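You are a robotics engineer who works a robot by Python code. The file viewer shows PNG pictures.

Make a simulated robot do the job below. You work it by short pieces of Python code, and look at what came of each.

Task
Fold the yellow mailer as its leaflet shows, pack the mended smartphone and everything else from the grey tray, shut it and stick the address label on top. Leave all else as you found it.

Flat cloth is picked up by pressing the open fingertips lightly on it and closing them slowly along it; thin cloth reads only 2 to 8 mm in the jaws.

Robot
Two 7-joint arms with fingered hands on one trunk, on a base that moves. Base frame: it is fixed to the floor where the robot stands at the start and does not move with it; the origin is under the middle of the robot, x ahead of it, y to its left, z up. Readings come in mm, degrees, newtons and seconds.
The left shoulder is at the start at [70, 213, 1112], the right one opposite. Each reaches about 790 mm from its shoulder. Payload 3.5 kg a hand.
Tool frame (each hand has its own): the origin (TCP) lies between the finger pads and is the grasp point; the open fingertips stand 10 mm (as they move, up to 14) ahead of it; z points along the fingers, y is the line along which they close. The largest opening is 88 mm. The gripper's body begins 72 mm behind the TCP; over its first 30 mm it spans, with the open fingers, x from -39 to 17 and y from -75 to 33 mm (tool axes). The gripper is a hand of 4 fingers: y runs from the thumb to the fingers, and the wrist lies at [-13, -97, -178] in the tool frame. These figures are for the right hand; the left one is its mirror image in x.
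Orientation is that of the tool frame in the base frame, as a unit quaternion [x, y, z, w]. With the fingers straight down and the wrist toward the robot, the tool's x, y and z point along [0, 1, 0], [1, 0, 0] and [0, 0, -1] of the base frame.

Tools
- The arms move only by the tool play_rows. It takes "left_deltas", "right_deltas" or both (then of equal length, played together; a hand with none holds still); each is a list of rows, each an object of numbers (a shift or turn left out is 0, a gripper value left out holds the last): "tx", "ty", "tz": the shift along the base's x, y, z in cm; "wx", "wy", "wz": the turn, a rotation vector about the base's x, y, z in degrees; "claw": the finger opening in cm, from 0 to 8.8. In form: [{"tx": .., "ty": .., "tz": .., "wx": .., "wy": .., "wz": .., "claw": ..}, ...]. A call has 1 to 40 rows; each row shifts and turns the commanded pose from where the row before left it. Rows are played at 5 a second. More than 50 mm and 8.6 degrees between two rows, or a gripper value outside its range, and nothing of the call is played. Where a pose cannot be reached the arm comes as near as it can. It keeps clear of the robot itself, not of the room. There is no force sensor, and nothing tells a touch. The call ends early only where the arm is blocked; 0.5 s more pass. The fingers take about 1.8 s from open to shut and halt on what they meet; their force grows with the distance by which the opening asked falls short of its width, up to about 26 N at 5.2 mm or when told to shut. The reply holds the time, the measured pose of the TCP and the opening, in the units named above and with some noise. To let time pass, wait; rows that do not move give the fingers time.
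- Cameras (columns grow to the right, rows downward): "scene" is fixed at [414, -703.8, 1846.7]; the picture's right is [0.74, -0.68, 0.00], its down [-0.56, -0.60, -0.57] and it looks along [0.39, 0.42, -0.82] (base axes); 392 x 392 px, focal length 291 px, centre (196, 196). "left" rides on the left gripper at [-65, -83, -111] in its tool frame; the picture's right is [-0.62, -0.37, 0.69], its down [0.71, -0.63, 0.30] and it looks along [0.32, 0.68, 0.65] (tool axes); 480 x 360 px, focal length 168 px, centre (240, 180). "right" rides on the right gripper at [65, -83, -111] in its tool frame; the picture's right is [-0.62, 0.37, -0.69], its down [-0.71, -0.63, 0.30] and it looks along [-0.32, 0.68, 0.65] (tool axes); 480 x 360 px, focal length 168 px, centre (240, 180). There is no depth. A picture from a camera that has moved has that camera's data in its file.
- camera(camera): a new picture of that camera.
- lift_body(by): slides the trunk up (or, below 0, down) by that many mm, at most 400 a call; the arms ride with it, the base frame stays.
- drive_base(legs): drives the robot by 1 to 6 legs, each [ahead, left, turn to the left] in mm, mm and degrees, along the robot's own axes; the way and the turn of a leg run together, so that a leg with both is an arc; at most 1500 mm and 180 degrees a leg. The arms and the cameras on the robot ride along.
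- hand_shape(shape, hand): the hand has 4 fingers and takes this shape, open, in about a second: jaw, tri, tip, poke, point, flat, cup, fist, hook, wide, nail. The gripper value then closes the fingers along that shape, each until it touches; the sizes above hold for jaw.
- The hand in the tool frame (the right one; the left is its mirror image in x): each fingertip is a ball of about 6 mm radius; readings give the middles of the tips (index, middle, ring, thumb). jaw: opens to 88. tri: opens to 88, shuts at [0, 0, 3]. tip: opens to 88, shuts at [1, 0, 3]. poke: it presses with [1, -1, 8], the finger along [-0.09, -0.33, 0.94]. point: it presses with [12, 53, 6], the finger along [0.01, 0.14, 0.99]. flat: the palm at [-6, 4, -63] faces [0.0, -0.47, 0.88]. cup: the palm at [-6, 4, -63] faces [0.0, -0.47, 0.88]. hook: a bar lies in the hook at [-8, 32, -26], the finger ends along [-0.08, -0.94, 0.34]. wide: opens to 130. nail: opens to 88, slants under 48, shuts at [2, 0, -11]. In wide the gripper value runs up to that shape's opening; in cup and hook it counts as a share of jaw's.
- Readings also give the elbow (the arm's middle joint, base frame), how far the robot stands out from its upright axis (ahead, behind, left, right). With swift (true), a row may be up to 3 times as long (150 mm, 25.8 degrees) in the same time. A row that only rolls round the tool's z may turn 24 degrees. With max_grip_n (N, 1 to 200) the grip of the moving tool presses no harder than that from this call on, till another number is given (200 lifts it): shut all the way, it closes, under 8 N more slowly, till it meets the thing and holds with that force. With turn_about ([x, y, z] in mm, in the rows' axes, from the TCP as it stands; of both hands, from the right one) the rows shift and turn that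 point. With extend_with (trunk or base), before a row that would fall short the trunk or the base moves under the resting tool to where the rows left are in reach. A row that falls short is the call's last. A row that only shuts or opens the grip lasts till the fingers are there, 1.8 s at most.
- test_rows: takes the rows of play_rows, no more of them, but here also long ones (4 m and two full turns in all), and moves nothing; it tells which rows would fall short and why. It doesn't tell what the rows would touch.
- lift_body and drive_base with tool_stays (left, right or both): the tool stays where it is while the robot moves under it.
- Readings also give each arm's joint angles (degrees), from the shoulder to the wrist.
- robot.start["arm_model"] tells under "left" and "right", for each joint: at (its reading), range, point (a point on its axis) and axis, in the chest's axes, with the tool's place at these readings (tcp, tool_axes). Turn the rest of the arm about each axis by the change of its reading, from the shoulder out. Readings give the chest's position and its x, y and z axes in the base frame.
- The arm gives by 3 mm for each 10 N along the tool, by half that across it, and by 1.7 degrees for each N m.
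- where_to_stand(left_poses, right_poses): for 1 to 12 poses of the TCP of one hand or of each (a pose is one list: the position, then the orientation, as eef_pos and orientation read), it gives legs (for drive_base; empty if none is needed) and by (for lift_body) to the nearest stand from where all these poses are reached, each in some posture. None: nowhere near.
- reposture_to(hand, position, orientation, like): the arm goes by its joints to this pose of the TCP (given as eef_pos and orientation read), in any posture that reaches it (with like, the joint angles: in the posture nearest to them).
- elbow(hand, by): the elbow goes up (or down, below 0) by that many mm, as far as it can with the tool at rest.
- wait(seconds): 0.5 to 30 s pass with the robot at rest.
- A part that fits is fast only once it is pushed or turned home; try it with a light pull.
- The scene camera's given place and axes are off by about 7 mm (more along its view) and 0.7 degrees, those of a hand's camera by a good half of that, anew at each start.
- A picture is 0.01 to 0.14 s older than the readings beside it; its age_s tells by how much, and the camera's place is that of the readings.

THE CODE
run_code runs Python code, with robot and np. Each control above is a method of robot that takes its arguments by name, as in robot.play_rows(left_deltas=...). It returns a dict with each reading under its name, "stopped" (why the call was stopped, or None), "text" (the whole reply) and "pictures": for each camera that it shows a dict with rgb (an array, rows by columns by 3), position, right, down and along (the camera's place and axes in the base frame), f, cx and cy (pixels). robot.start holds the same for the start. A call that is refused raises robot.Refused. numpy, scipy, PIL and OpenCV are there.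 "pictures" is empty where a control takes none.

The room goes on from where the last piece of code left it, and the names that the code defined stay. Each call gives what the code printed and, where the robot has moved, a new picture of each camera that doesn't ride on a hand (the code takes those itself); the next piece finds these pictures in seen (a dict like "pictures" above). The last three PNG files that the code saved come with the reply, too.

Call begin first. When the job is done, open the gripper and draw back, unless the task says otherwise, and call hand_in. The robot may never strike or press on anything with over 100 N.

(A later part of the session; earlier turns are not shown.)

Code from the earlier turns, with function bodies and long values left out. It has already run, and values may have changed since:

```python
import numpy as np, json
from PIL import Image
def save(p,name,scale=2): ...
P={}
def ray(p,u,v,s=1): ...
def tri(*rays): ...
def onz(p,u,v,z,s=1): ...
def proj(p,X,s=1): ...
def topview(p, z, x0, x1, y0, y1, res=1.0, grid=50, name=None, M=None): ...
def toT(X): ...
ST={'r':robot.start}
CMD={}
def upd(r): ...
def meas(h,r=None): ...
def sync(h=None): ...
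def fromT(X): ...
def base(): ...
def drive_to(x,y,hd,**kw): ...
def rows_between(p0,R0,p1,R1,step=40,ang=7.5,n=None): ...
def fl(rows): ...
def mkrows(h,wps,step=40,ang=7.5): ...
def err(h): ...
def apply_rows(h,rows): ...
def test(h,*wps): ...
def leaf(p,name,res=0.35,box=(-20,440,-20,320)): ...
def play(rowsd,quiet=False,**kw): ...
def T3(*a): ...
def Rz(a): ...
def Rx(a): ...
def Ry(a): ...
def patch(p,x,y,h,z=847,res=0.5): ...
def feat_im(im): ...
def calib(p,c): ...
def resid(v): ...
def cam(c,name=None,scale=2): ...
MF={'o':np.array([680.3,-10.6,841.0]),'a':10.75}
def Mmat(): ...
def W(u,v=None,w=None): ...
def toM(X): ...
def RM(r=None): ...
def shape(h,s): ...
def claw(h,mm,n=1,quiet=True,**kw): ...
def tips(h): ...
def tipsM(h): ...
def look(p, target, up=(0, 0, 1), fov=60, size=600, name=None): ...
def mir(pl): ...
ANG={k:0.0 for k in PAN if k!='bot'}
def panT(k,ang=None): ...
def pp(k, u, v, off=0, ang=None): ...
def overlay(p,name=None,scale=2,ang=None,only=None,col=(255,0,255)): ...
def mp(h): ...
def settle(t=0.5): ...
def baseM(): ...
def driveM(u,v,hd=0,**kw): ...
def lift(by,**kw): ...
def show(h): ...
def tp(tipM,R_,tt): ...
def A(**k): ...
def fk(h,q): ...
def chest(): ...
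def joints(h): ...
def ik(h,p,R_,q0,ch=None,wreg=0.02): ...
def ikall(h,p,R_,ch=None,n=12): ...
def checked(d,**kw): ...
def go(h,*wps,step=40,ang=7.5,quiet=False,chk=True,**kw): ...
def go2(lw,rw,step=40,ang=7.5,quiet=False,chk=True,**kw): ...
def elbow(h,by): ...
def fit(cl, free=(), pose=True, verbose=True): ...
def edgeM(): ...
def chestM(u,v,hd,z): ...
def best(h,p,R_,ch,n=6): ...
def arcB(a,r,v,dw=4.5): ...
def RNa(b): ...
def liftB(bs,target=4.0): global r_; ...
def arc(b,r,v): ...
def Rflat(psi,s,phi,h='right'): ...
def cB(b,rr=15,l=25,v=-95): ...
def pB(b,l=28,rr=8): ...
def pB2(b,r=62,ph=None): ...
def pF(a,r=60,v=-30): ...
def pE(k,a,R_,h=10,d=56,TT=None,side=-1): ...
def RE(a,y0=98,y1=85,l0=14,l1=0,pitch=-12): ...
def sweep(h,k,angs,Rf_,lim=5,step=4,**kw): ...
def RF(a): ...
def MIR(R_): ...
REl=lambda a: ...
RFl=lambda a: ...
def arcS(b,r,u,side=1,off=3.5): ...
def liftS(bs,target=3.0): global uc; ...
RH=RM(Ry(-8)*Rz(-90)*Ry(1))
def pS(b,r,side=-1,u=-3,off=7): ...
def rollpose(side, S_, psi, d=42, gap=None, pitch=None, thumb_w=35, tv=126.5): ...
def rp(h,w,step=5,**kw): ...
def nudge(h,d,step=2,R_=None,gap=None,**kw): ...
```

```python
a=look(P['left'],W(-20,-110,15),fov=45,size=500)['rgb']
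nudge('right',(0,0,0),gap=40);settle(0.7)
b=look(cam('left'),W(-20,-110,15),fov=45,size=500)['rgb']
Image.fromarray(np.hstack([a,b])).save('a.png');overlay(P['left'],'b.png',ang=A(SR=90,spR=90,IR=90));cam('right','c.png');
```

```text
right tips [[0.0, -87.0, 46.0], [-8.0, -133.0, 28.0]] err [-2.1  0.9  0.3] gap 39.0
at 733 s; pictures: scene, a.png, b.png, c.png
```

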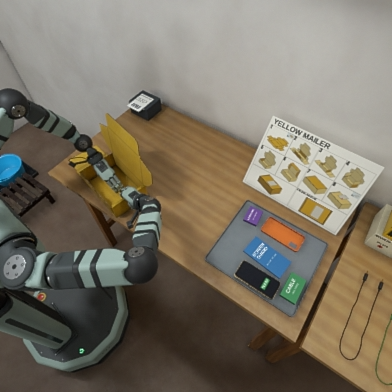

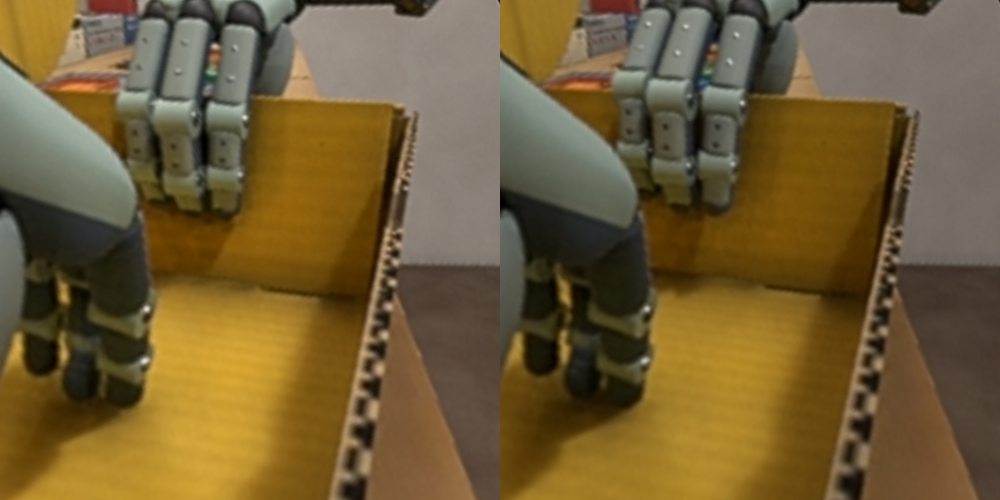

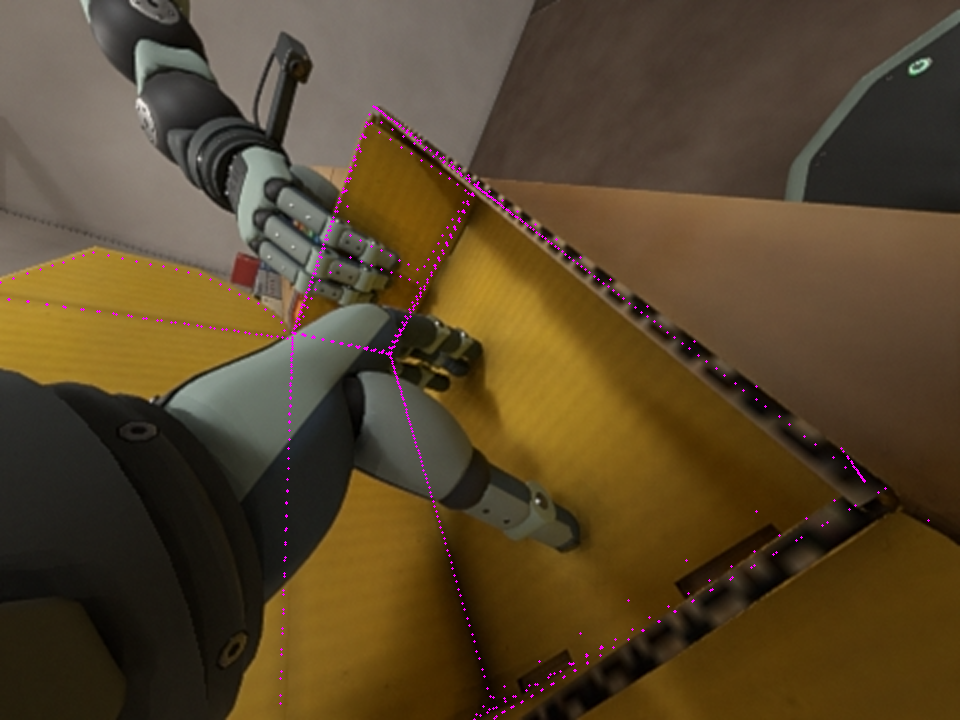

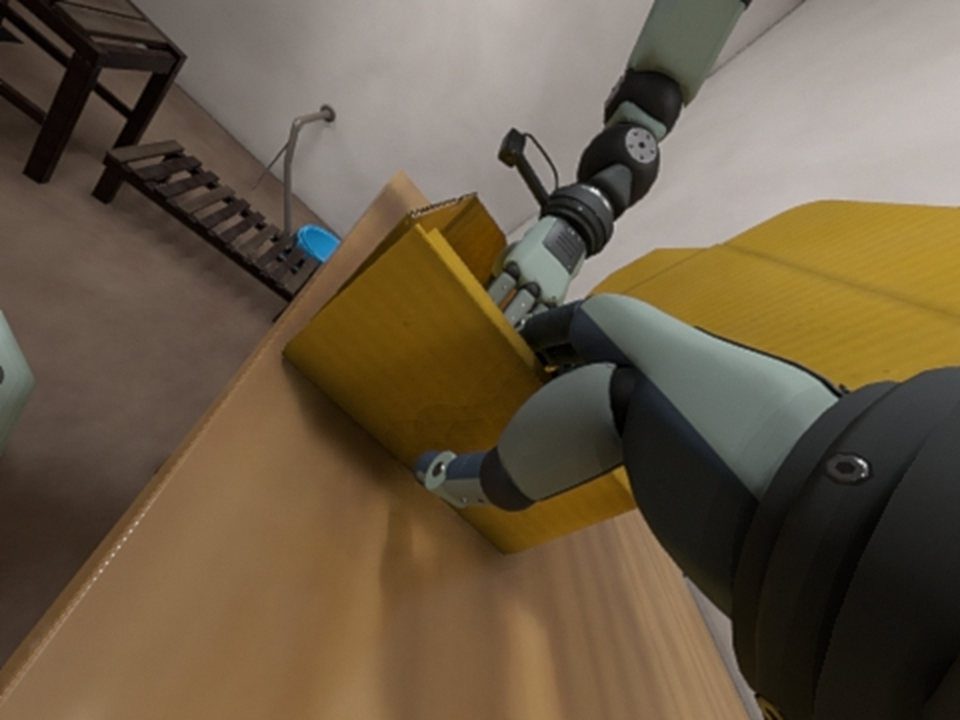

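```python
ANG.update(SR=90,spR=90,IR=90)
go('right',(W(-6,-112,45),RM(Rz(90)*Ry(-5)),60),step=5,quiet=True)
go('right',(W(-6,-115,110),None),(W(-30,-230,130),RM(Rz(70))),step=15,quiet=True)
go('left',(W(-6,35,30),None),step=8,quiet=True)
go('left',(W(0,45,110),RM(Rz(-90)*Ry(10))),step=15,quiet=True)
cam('right','c.png');p=cam('left','b.png');look(p,W(0,-110,15),fov=50,size=800,name='a.png');
```

```text
at 740 s; pictures: scene, c.png, b.png, a.png
```

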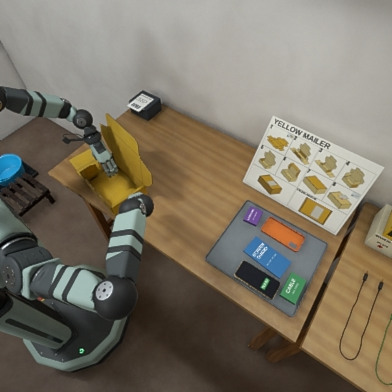

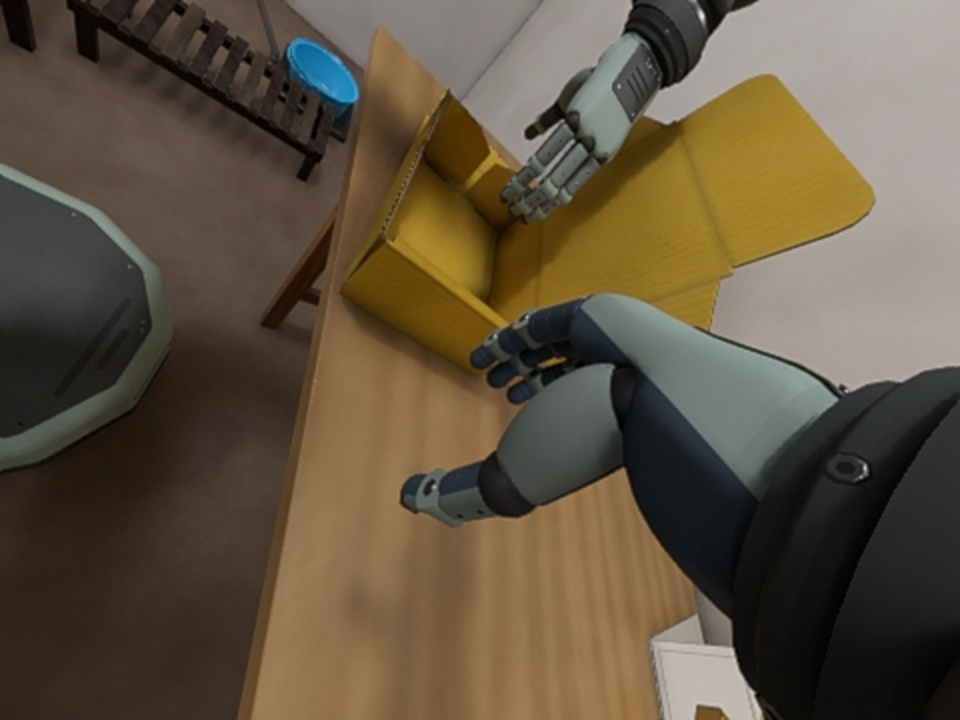

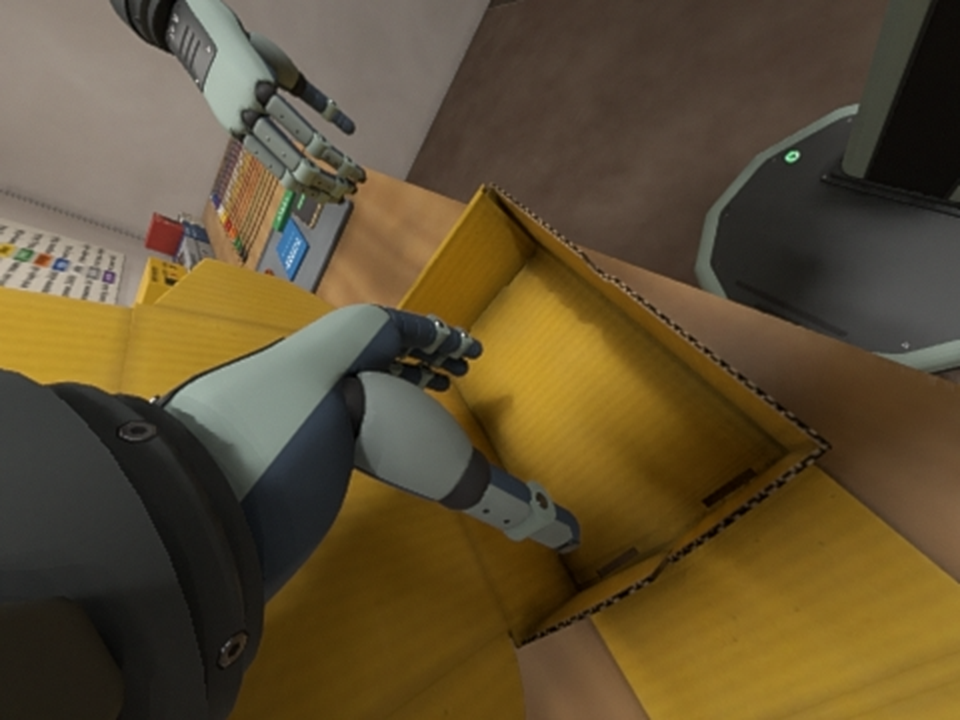

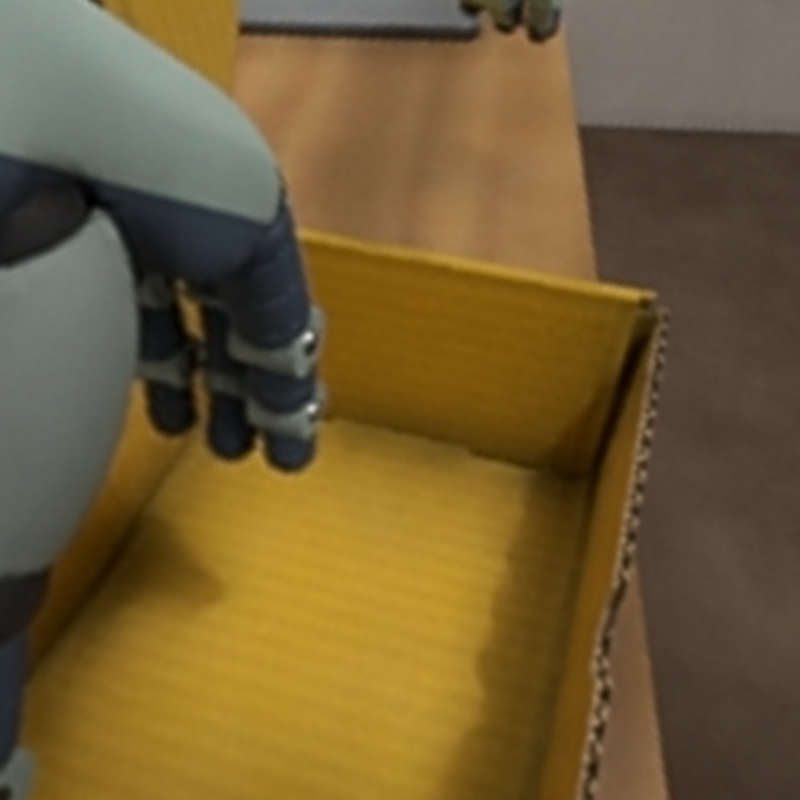

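```python
p=P['left'];q=P['right']
fit([(p,730,488,2,'bot',-40,112.5),(p,617,561,2,'bot',40.5,112.5),(p,830,447,2,'F',-153,116.5),(p,484,184,2,'SR',-77.5,-196),(p,516,643,2,'B',154,116.5),(q,341,291,2,'bot',-77,-119),(q,734,271,2,'lid',302.5,-108),(p,592,617,2,'bot',78,119)],['F','B','lid','SR'])
for uv in [(537,250),(508,285),(472,328)]: print(toM(onz(p,*uv,843,2)))
topview(p,2,-100,100,-140,140,0.3,10,'a.png',Mmat());overlay(p,'b.png');
```

```text
MF {'o': array([649.9,  51.5, 841. ]), 'a': np.float64(-0.14318757134889615)} {'F': 86.5, 'B': 91.1, 'lid': -6.5, 'SR': 89.8} res px [-0.3 -0.2  1.2  1.2  0.2  0.3 -1.1  1.4  2.5  4.2 -1.7  0.3 -1.5  0.5 -4.2 -7. ]
[ -69.7 -105.8    2. ]
[ -30.  -106.3    2. ]
[  24.2 -107.4    2. ]
at 740 s; pictures: a.png, b.png
```

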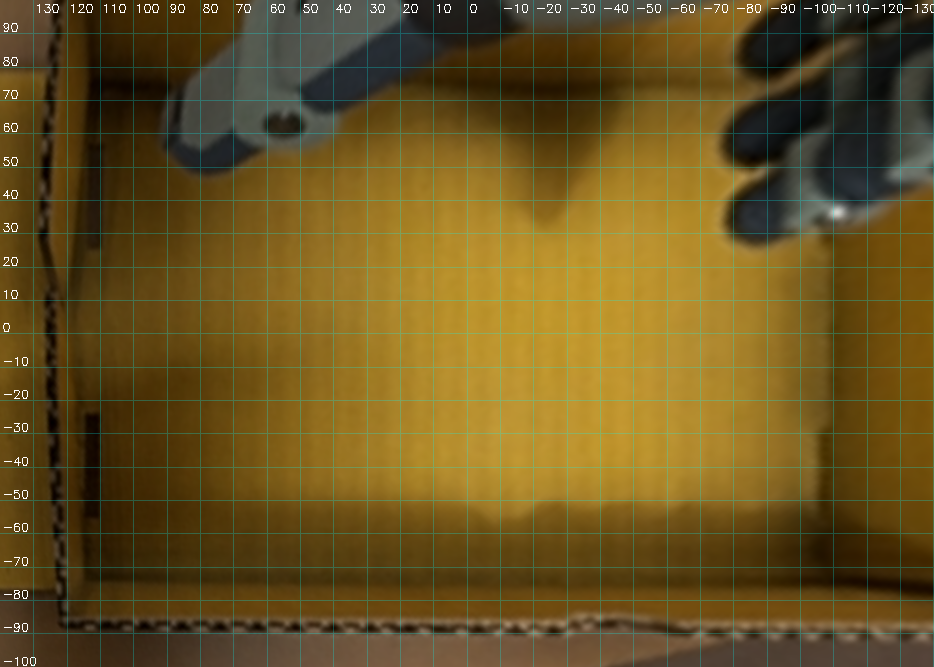

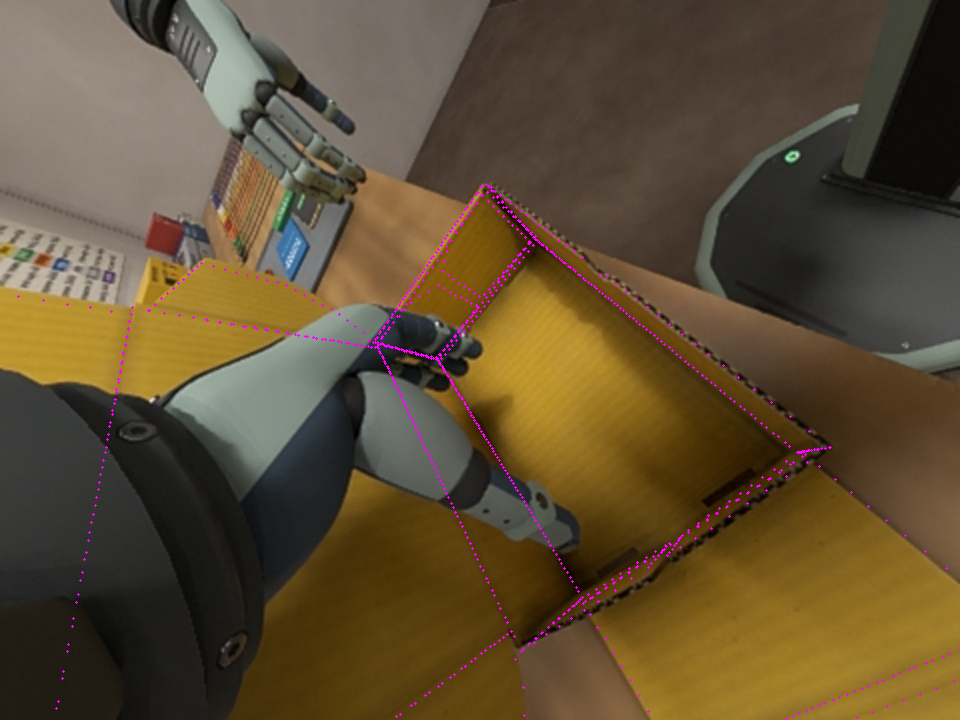

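```python
go('left',(W(-3,35,25),RH),step=20,quiet=True)
go('left',(W(-3,35,4),None),step=5,quiet=True)
ref=look(cam('left'),W(-35,-110,8),fov=22,size=450)['rgb']
Rq=RM(Rz(90)*Ry(0))
go('right',(W(-4,-113,120),Rq,50),step=20,quiet=True)
go('right',(W(-4,-113,25),None),step=8,quiet=True);nudge('right',(0,0,0),gap=30)
nudge('right',(0,0,0),gap=0);settle(0.5);nudge('right',(0,0,0))
a=look(cam('left'),W(-35,-110,8),fov=22,size=450)['rgb']
for pt in (-5,-10): nudge('right',(0,0,0),R_=RM(Rz(90)*Ry(pt)),ang=2)
b=look(cam('left'),W(-35,-110,8),fov=22,size=450)['rgb']
Image.fromarray(np.hstack([ref,a,b])).save('a.png');cam('right','c.png');
```

```text
right tips [[5.0, -93.0, 22.0], [-5.0, -133.0, 23.0]] err [-1.  -0.3 -0.3] gap 28.6
right tips [[3.0, -104.0, 21.0], [-6.0, -124.0, 23.0]] err [-1.1 -0.7 -1.1] gap 10.6
right tips [[5.0, -106.0, 23.0], [-5.0, -123.0, 23.0]] err [-0.9 -1.5 -0.2] gap 6.5
right tips [[5.0, -106.0, 24.0], [-5.0, -123.0, 22.0]] err [-1.  -1.7 -0.1] gap 6.2
right tips [[4.0, -106.0, 23.0], [-5.0, -122.0, 21.0]] err [-1.1 -0.8 -0.8] gap 6.1
at 753 s; pictures: scene, a.png, c.png
```

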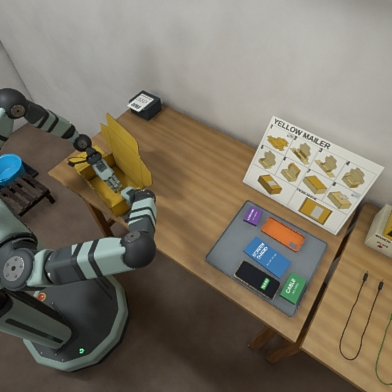

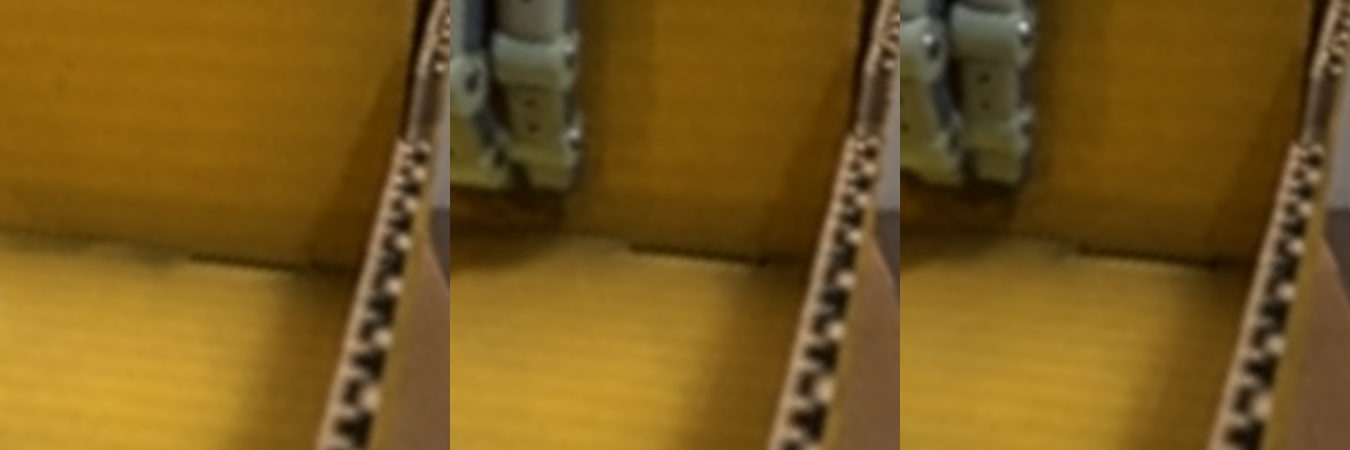

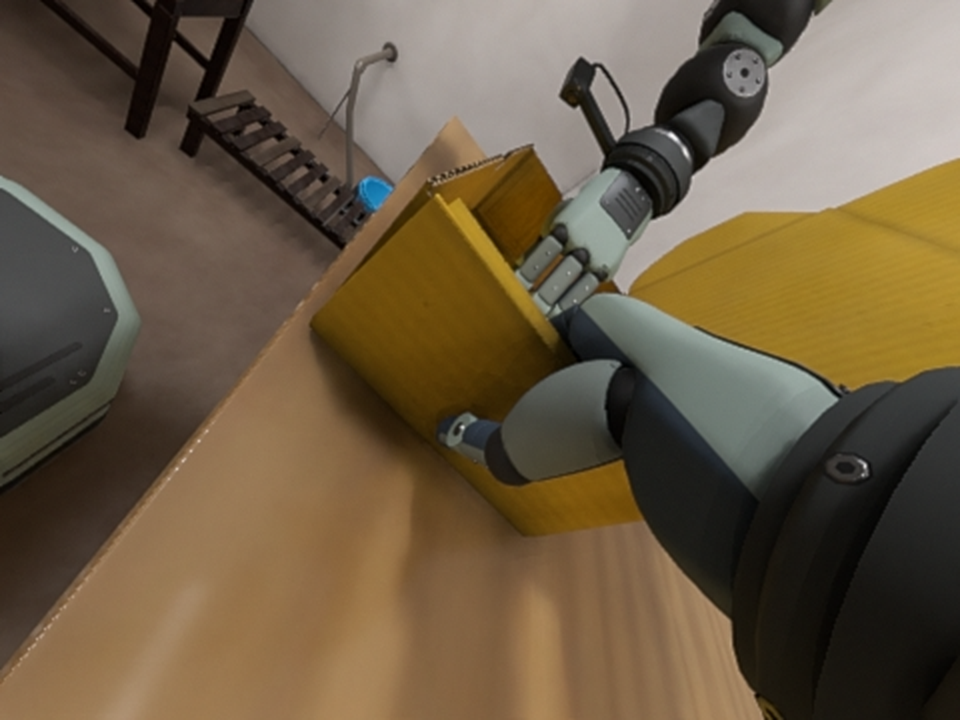

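```python
nudge('right',(0,-1,0),R_=RM(Rz(90)*Ry(-3)),ang=3)
nudge('right',(0,0,0),gap=50);settle(0.5)
go('right',(W(-4,-114,110),None),(W(-40,-230,130),RM(Rz(70))),step=15,quiet=True)
b=look(cam('left'),W(-35,-110,8),fov=22,size=450)['rgb']
Image.fromarray(np.hstack([ref,b])).save('c.png')
go('left',(W(-6,35,30),None),step=8,quiet=True)
go('left',(W(0,45,110),RM(Rz(-90)*Ry(10))),step=15,quiet=True)
p=cam('left');topview(p,2,-100,100,-140,140,0.3,10,'a.png',Mmat());overlay(p,'b.png');
```

```text
right tips [[4.0, -106.0, 23.0], [-5.0, -122.0, 22.0]] err [-1.1  0.2 -0.6] gap 6.0
right tips [[5.0, -83.0, 23.0], [-5.0, -146.0, 22.0]] err [-1.5 -0.6  0.3] gap 50.0
at 763 s; pictures: scene, c.png, a.png, b.png
```

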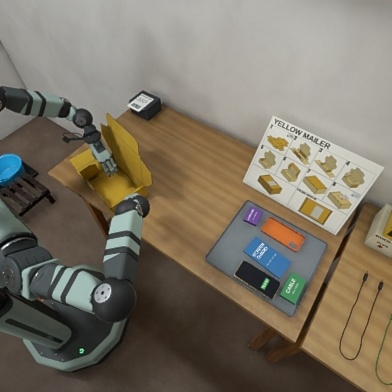

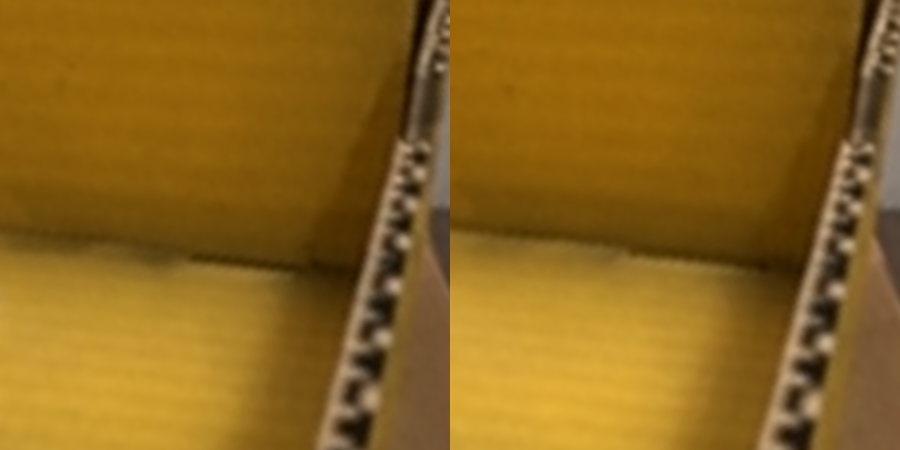

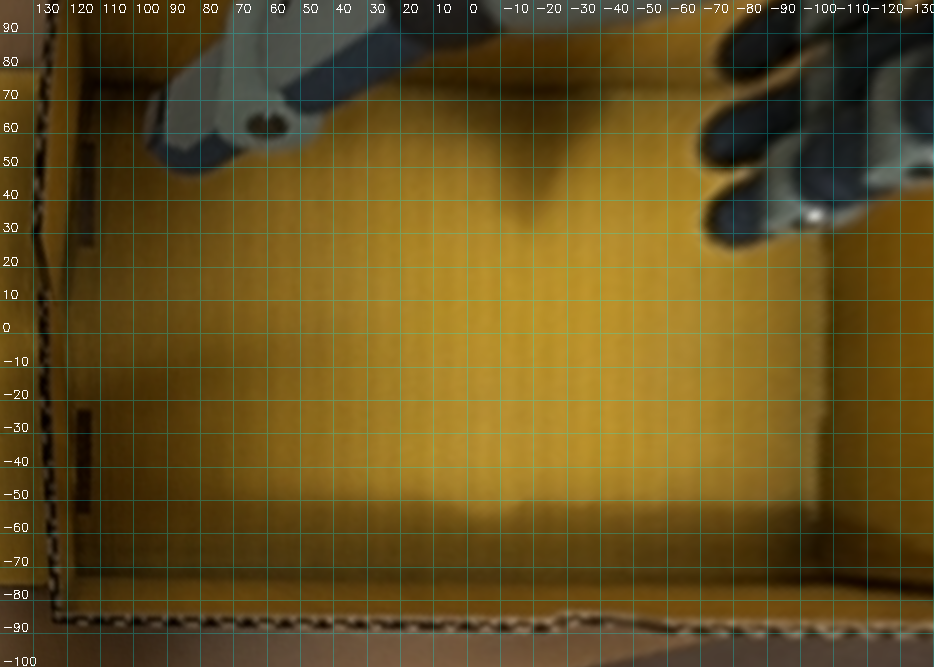

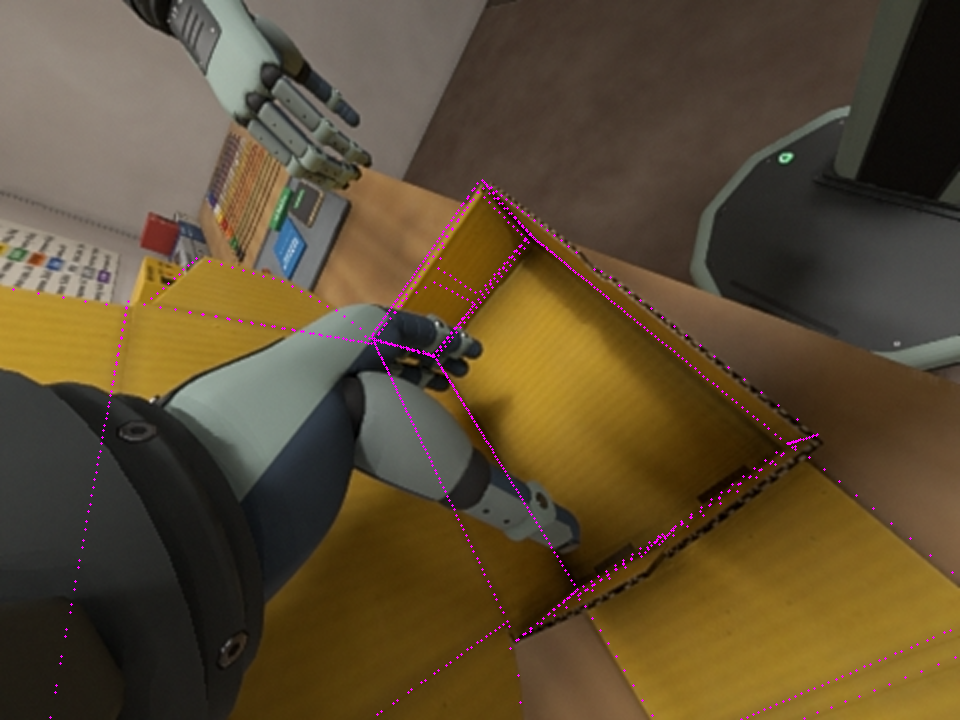

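```python
MF['o'][:2]=W(0,2.5,0)[:2]
go('left',(W(-30,60,140),None),(W(-170,190,150),RM(Rz(-45))),step=25,quiet=True)
go('right',(W(-6,-116,120),Rq,50),step=20,quiet=True)
go('right',(W(-6,-116,45),None),step=12,quiet=True);nudge('right',(0,0,0),gap=0);settle(0.8);nudge('right',(0,0,1))
def carry(h,o2,a2,n=12,**kw):
    # move the held box from the present M frame to (o2,a2)
    pl=toM(CMD[h][0]);Rl=Rz(-MF['a'])*CMD[h][1];o1=MF['o'].copy();a1=MF['a'];wps=[]
    for t in np.linspace(0,1,n+1)[1:]:
        a=a1+(a2-a1)*t;o=o1.copy();o[:2]+=(np.array(o2)[:2]-o1[:2])*t
        wps.append((Rz(a).apply(pl)+o,Rz(a)*Rl))
    go(h,*wps,step=8,ang=2.5,**kw);MF['o'][:2]=np.array(o2)[:2];MF['a']=a2
print(toT(MF['o']))
carry('right',fromT([648,-115,0]),27.5)
nudge('right',(0,0,-1),gap=50);settle(0.6)
go('right',(W(-6,-116,110),None),(W(-60,-200,140),RM(Rz(60))),step=15,quiet=True)
overlay(cam('left'),'a.png');overlay(cam('right'),'b.png');
```

```text
left hand would fall short: row 10 (row 10: joint 1, 4 at its end (1 is at the shoulder); short by 25.0 mm and 6.0 degrees; the last pose is in reach with the trunk moved by -50.0 mm; with extend_with the robot looks for a place from which the rows are in reach)
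left fingertips at the last pose, as now bent (base frame): [[510.0, 206.0, 992.0], [520.0, 215.0, 991.0], [530.0, 225.0, 994.0], [443.0, 280.0, 993.0]]
Traceback (most recent call last):
  File "code104", line 3, in <module>
    go('left',(W(-30,60,140),None),(W(-170,190,150),RM(Rz(-45))),step=25,quiet=True)
    ~~^^^^^^^^^^^^^^^^^^^^^^^^^^^^^^^^^^^^^^^^^^^^^^^^^^^^^^^^^^^^^^^^^^^^^^^^^^^^^^
  File "code20", line 36, in go
    if chk: checked({h:rows[i:i+40]})
            ~~~~~~~^^^^^^^^^^^^^^^^^^
  File "code20", line 32, in checked
    print(r['text']);raise RuntimeError('not in reach; nothing moved')
                     ^^^^^^^^^^^^^^^^^^^^^^^^^^^^^^^^^^^^^^^^^^^^^^^^^
RuntimeError: not in reach; nothing moved
at 763 s; pictures: scene
```

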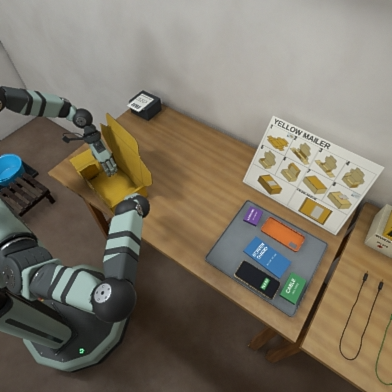

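```python
show('left');show('right');print(baseM(),MF,ANG)
p=cam('scene','s.png',2)
```

```text
left tcpM [ -0.1  43.3 113.9] cmdM [ -0.   42.5 110. ] tipsM [[-4.8, -4.1, 103.2], [8.8, -5.4, 102.1], [22.3, -6.1, 105.2], [-0.1, 92.4, 122.1]]
right tcpM [ -41.4 -232.2  129.7] cmdM [ -40.  -232.5  130. ] tipsM [[-35.6, -201.3, 127.2], [-21.0, -205.8, 126.0], [-10.0, -210.7, 129.6], [-52.0, -261.8, 128.0]]
(array([-464.5,  -66.3]), np.float64(4.8431875713488965)) {'o': array([649.9,  54. , 841. ]), 'a': np.float64(-0.14318757134889615)} {'F': np.float64(86.50025724966652), 'B': np.float64(91.05572612451915), 'lid': np.float64(-6.486292110345082), 'tuck': 0.0, 'eFL': 89, 'eBL': 89, 'SL': 0.0, 'spL': 0.0, 'IL': 0.0, 'wL': 0.0, 'eFR': 90, 'eBR': 90, 'SR': np.float64(89.80872770872956), 'spR': 90, 'IR': 90, 'wR': 0}
at 763 s; pictures: s.png
```

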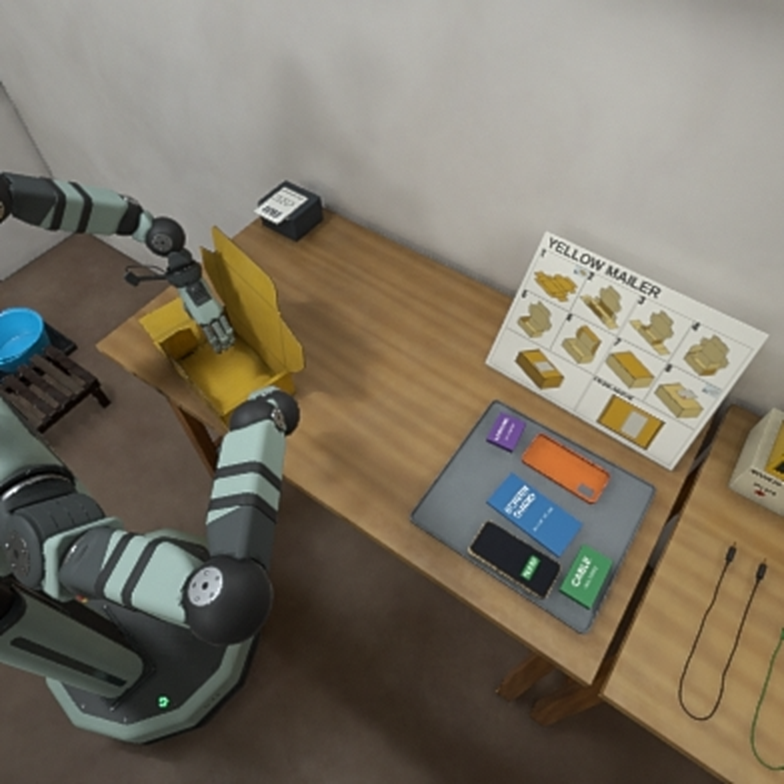

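```python
print(toT(W(0,0,0)), Rq.as_quat())
ok=False
for tgt in [(-120,200,150),(-100,230,160),(-80,260,160)]:
    try:
        go('left',(W(0,45,150),CMD['left'][1]),(W(*tgt),RM(Rz(-70)*Ry(5))));ok=True;break
    except Exception as e: print(tgt,str(e)[:200])
Rq=RM(Rz(90))
go('right',(W(-6,-116,125),Rq,50))
show('right')
p=cam('right');overlay(p,'r.png')
```

```text
[646.4 -86.8 841. ] [0. 1. 0. 0.]
left at [530.7 254.1 995.4] err [ 0.3 -0.2  4.4] [ 0.  -0.1  0.1] gap 85.0 t 765.0
right at [642.4 -62.  964.9] err [-1.2 -0.1 -1.1] [0.  0.2 0. ] gap 50.2 t 766.9
right tcpM [  -7.2 -116.1  123.9] cmdM [  -6. -116.  125.] tipsM [[-12.3, -85.0, 121.4], [3.0, -84.3, 120.2], [15.1, -85.1, 123.8], [-7.1, -147.5, 122.2]]
at 767 s; pictures: scene, r.png
```

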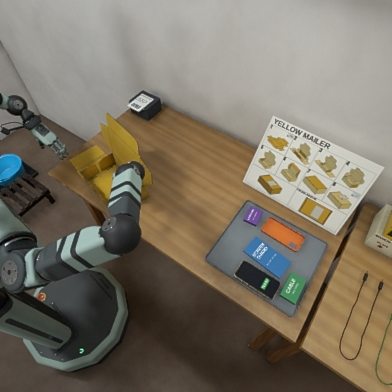

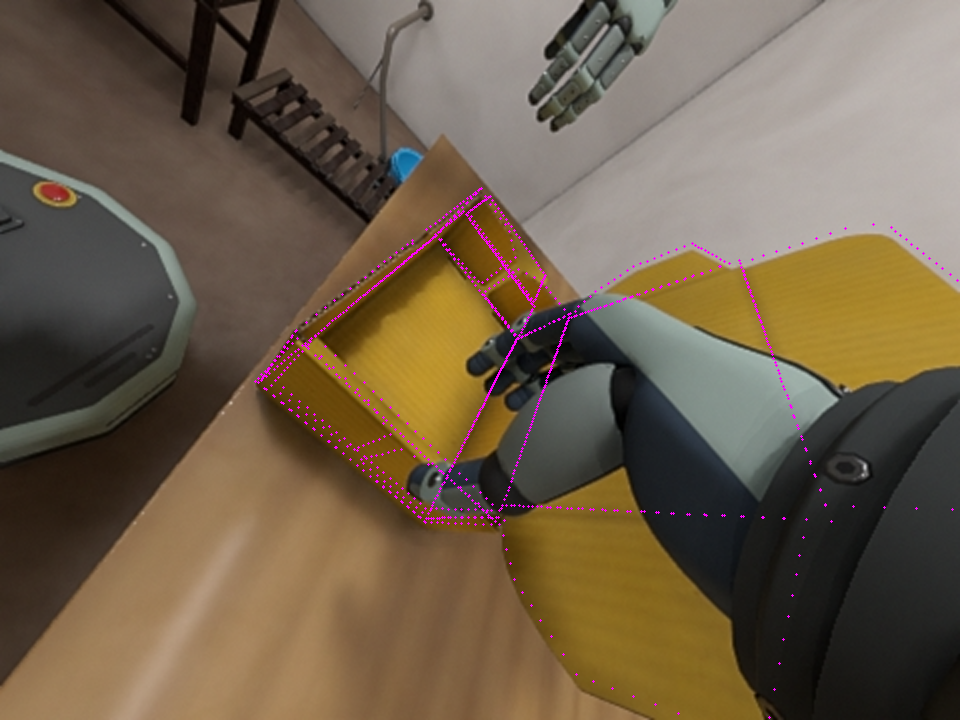

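```python
go('right',(W(-6,-116,45),Rq,50),step=20)
claw('right',0);settle();show('right');print(ST['r']['right_finger_gap'])
def carry(h,o1,a1,n=None,dz=0,step=8):
    # move the box frame to (o1,a1) with the hand pinching it
    p0,R0=CMD[h];pm=toM(p0);Rrel=Rz(-MF['a'])*R0
    o0=MF['o'].copy();a0=MF['a'];o1=np.array([o1[0],o1[1],841.])
    n=n or int(max(np.linalg.norm(o1-o0)/step,abs(a1-a0)/2.5))+1
    wps=[]
    for s in np.linspace(0,1,n+1)[1:]:
        a=a0+(a1-a0)*s;o=o0+(o1-o0)*s
        wps.append((o+Rz(a).apply(pm+[0,0,dz]),Rz(a)*Rrel))
    go(h,*wps,step=25,ang=5)
    MF['o']=o1;MF['a']=a1
carry('right',fromT([648,-115,0]),27.5)
settle();show('right')
p=cam('right');overlay(p,'r.png');p=cam('scene');overlay(p,'s.png')
```

```text
right at [643.3 -62.  886.6] err [-0.3 -0.1  0.6] [0.  0.1 0. ] gap 50.2 t 768.4
right tcpM [  -6.4 -116.1   45.6] cmdM [  -6. -116.   45.] tipsM [[-12.4, -110.4, 42.5], [3.5, -109.2, 42.6], [16.6, -110.9, 44.1], [-7.3, -126.6, 43.8]]
2.0
right at [704.9 -79.3 885. ] err [-0.9 -0.5 -1. ] [-0.4  0.1 -0.3] gap 2.0 t 774.3
right tcpM [  -7.  -115.9   44.2] cmdM [  -6. -116.   45.] tipsM [[-11.2, -109.0, 41.2], [2.9, -111.6, 40.8], [16.1, -113.5, 45.1], [-8.0, -126.4, 42.5]]
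at 775 s; pictures: scene, r.png, s.png
```

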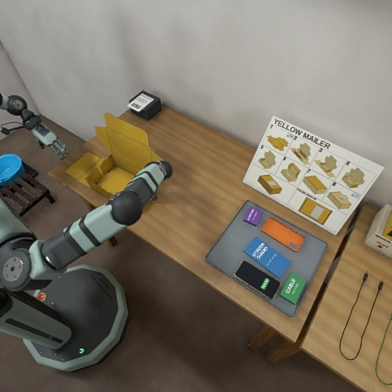

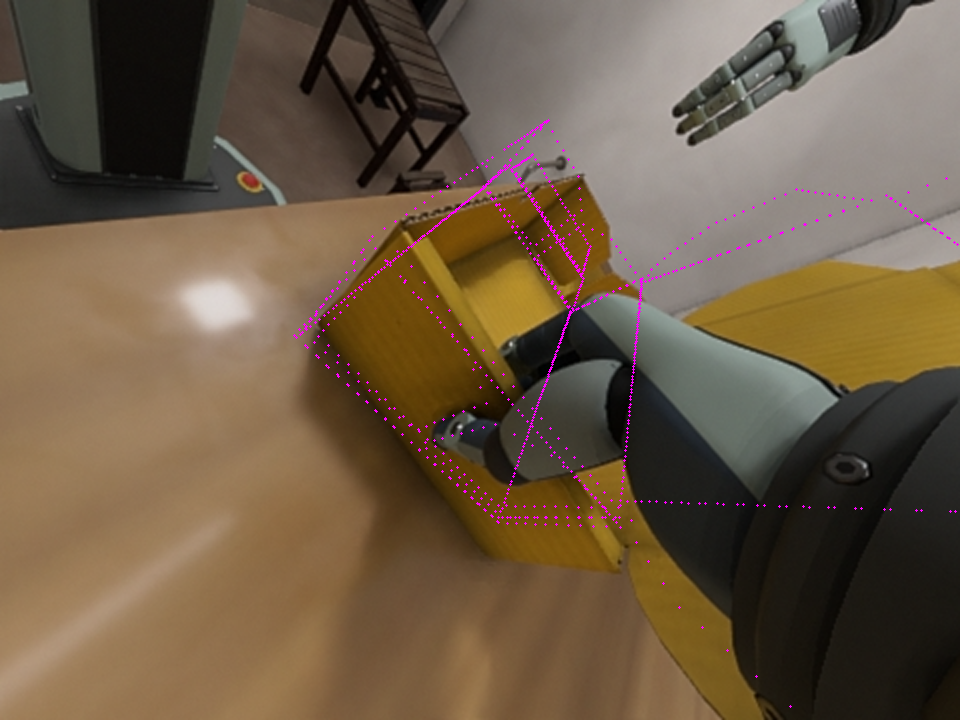

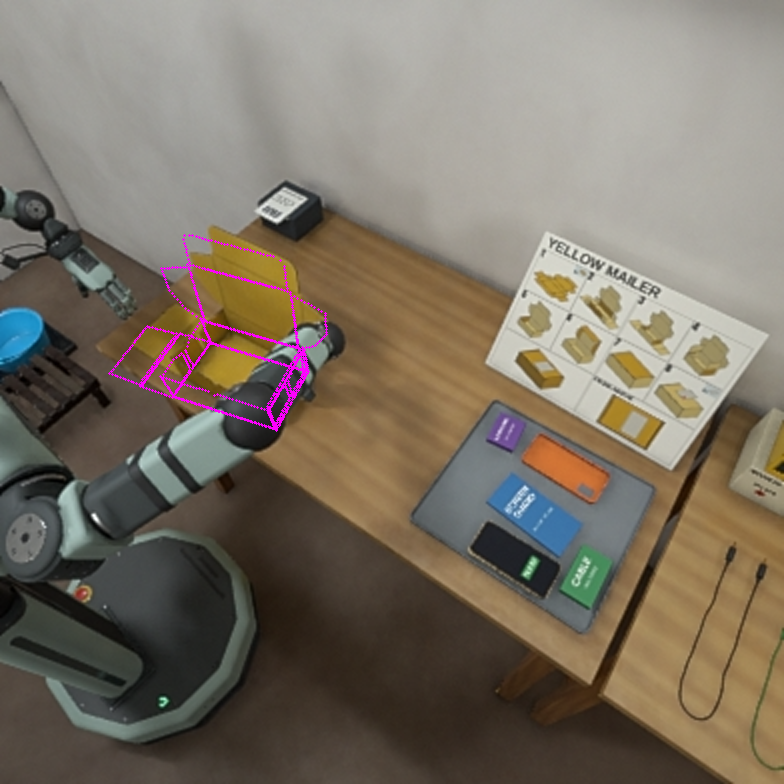

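```python
pr=P['right'];ps=P['scene']
fit([(pr,316,327,2,'SR',-77.5,-119),(pr,487,558,2,'SR',78,-119),(pr,622,570,2,'SR',78,-196),(pr,403,224,2,'SR',-77.5,-196),(pr,583,176,2,'F',-153,116.5)])
overlay(pr,'r.png');p=cam('left');overlay(p,'l.png');print(toT(W(0,0,0)));show('right')
```

```text
MF {'o': array([682.2,  33.3, 841. ]), 'a': np.float64(15.16736182429637)} {} res px [ 0.5 -3.2 -1.1 -2.1 -4.  -0.2 -0.8  5.3  0.9  0.1]
[ 673.4 -114.   841. ]
right tcpM [  -7.5 -114.5   44.2] cmdM [  -6.5 -114.4   45. ] tipsM [[-13.1, -108.7, 41.2], [1.3, -108.2, 40.8], [14.6, -107.3, 45.1], [-6.2, -125.0, 42.5]]
at 775 s; pictures: r.png, l.png
```

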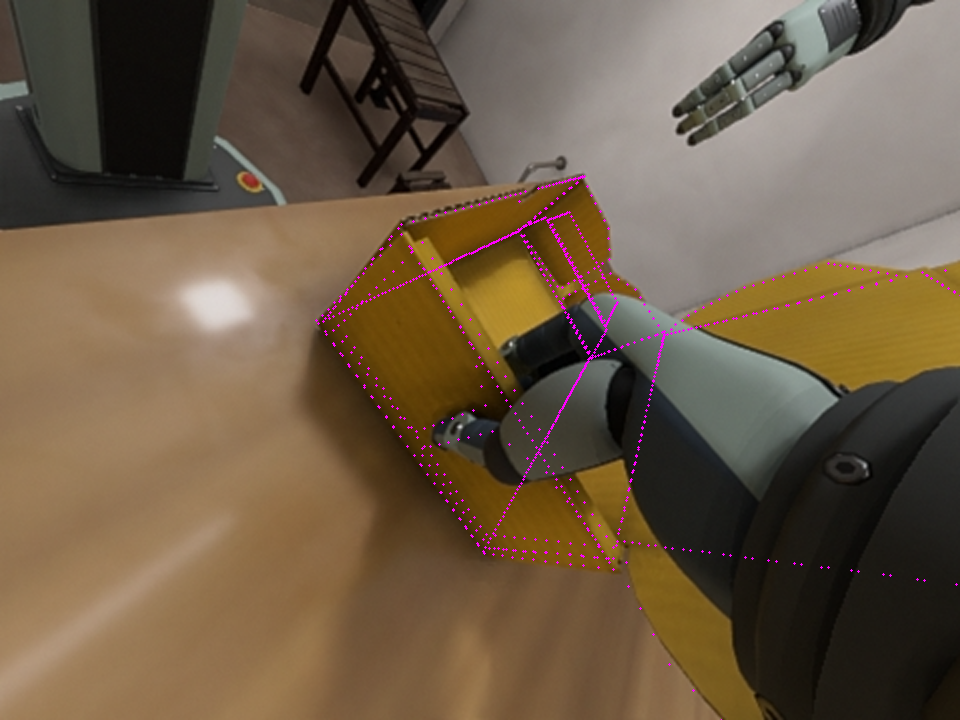

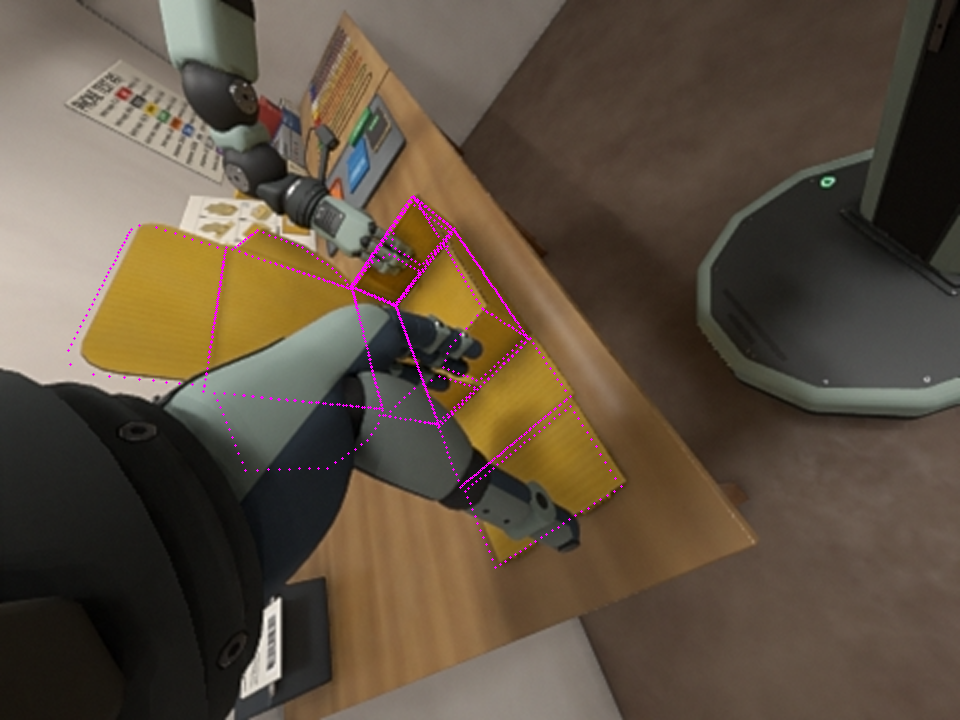

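```python
carry('right',fromT([648,-115,0]),27.5)
settle();show('right')
p=cam('left');overlay(p,'l.png');p=cam('right');overlay(p,'r.png')
```

```text
right at [705.1 -77.6 885.9] err [ 0.5  0.1 -0.1] [-0.1 -0.  -0.3] gap 1.3 t 776.3
right tcpM [  -6.2 -114.3   44.6] cmdM [  -6.5 -114.4   45. ] tipsM [[-12.4, -109.7, 41.1], [2.2, -107.3, 40.4], [14.6, -105.4, 44.4], [-4.1, -123.9, 42.5]]
at 777 s; pictures: scene, l.png, r.png
```

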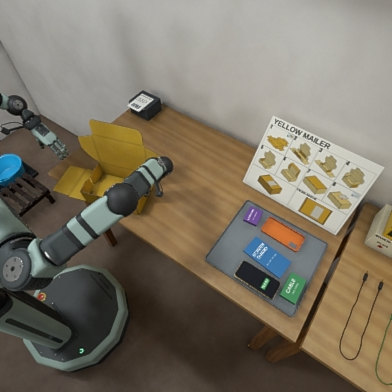

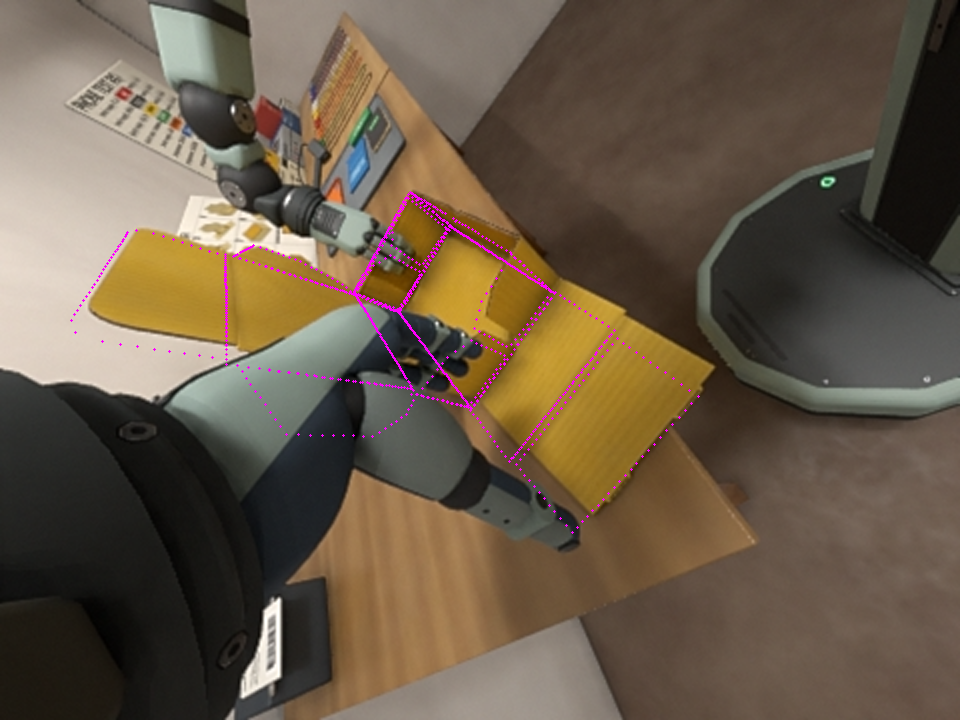

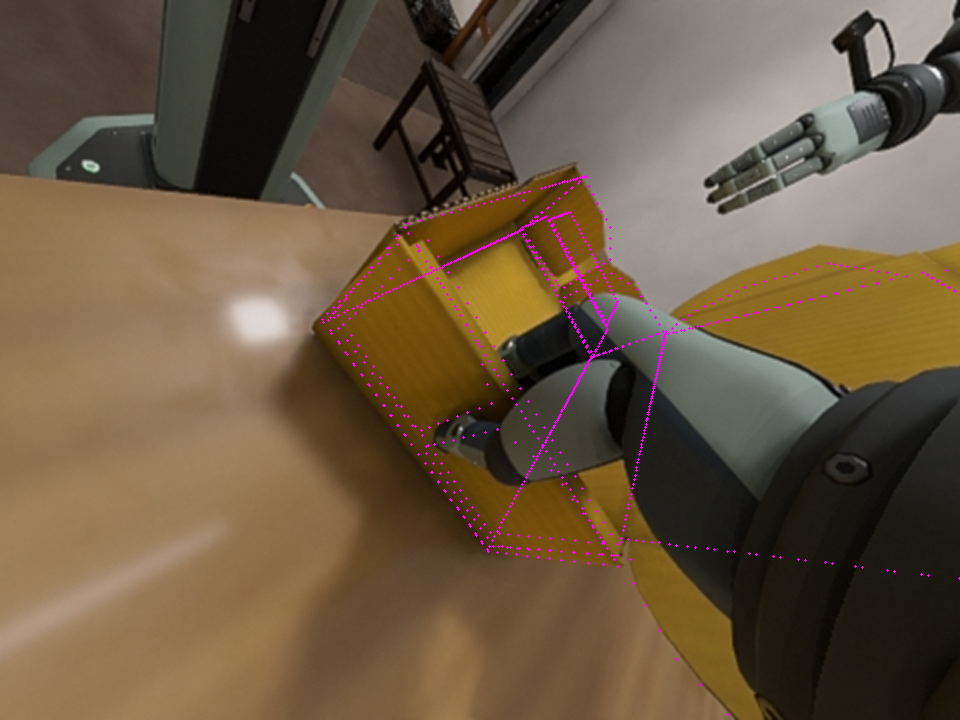

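```python
claw('right',45);settle()
pm=toM(CMD['right'][0])
go('right',(W(pm[0],pm[1],125),CMD['right'][1]),(W(-50,-170,165),RM(Rz(75))),step=25)
pl=cam('left','l.png');pr=cam('right');overlay(pr,'r.png')
```

```text
right at [ 690.  -146.6 1005.5] err [-1.7  0.4 -0.5] [-0.   0.1  0. ] gap 44.3 t 781.9
at 782 s; pictures: scene, l.png, r.png
```

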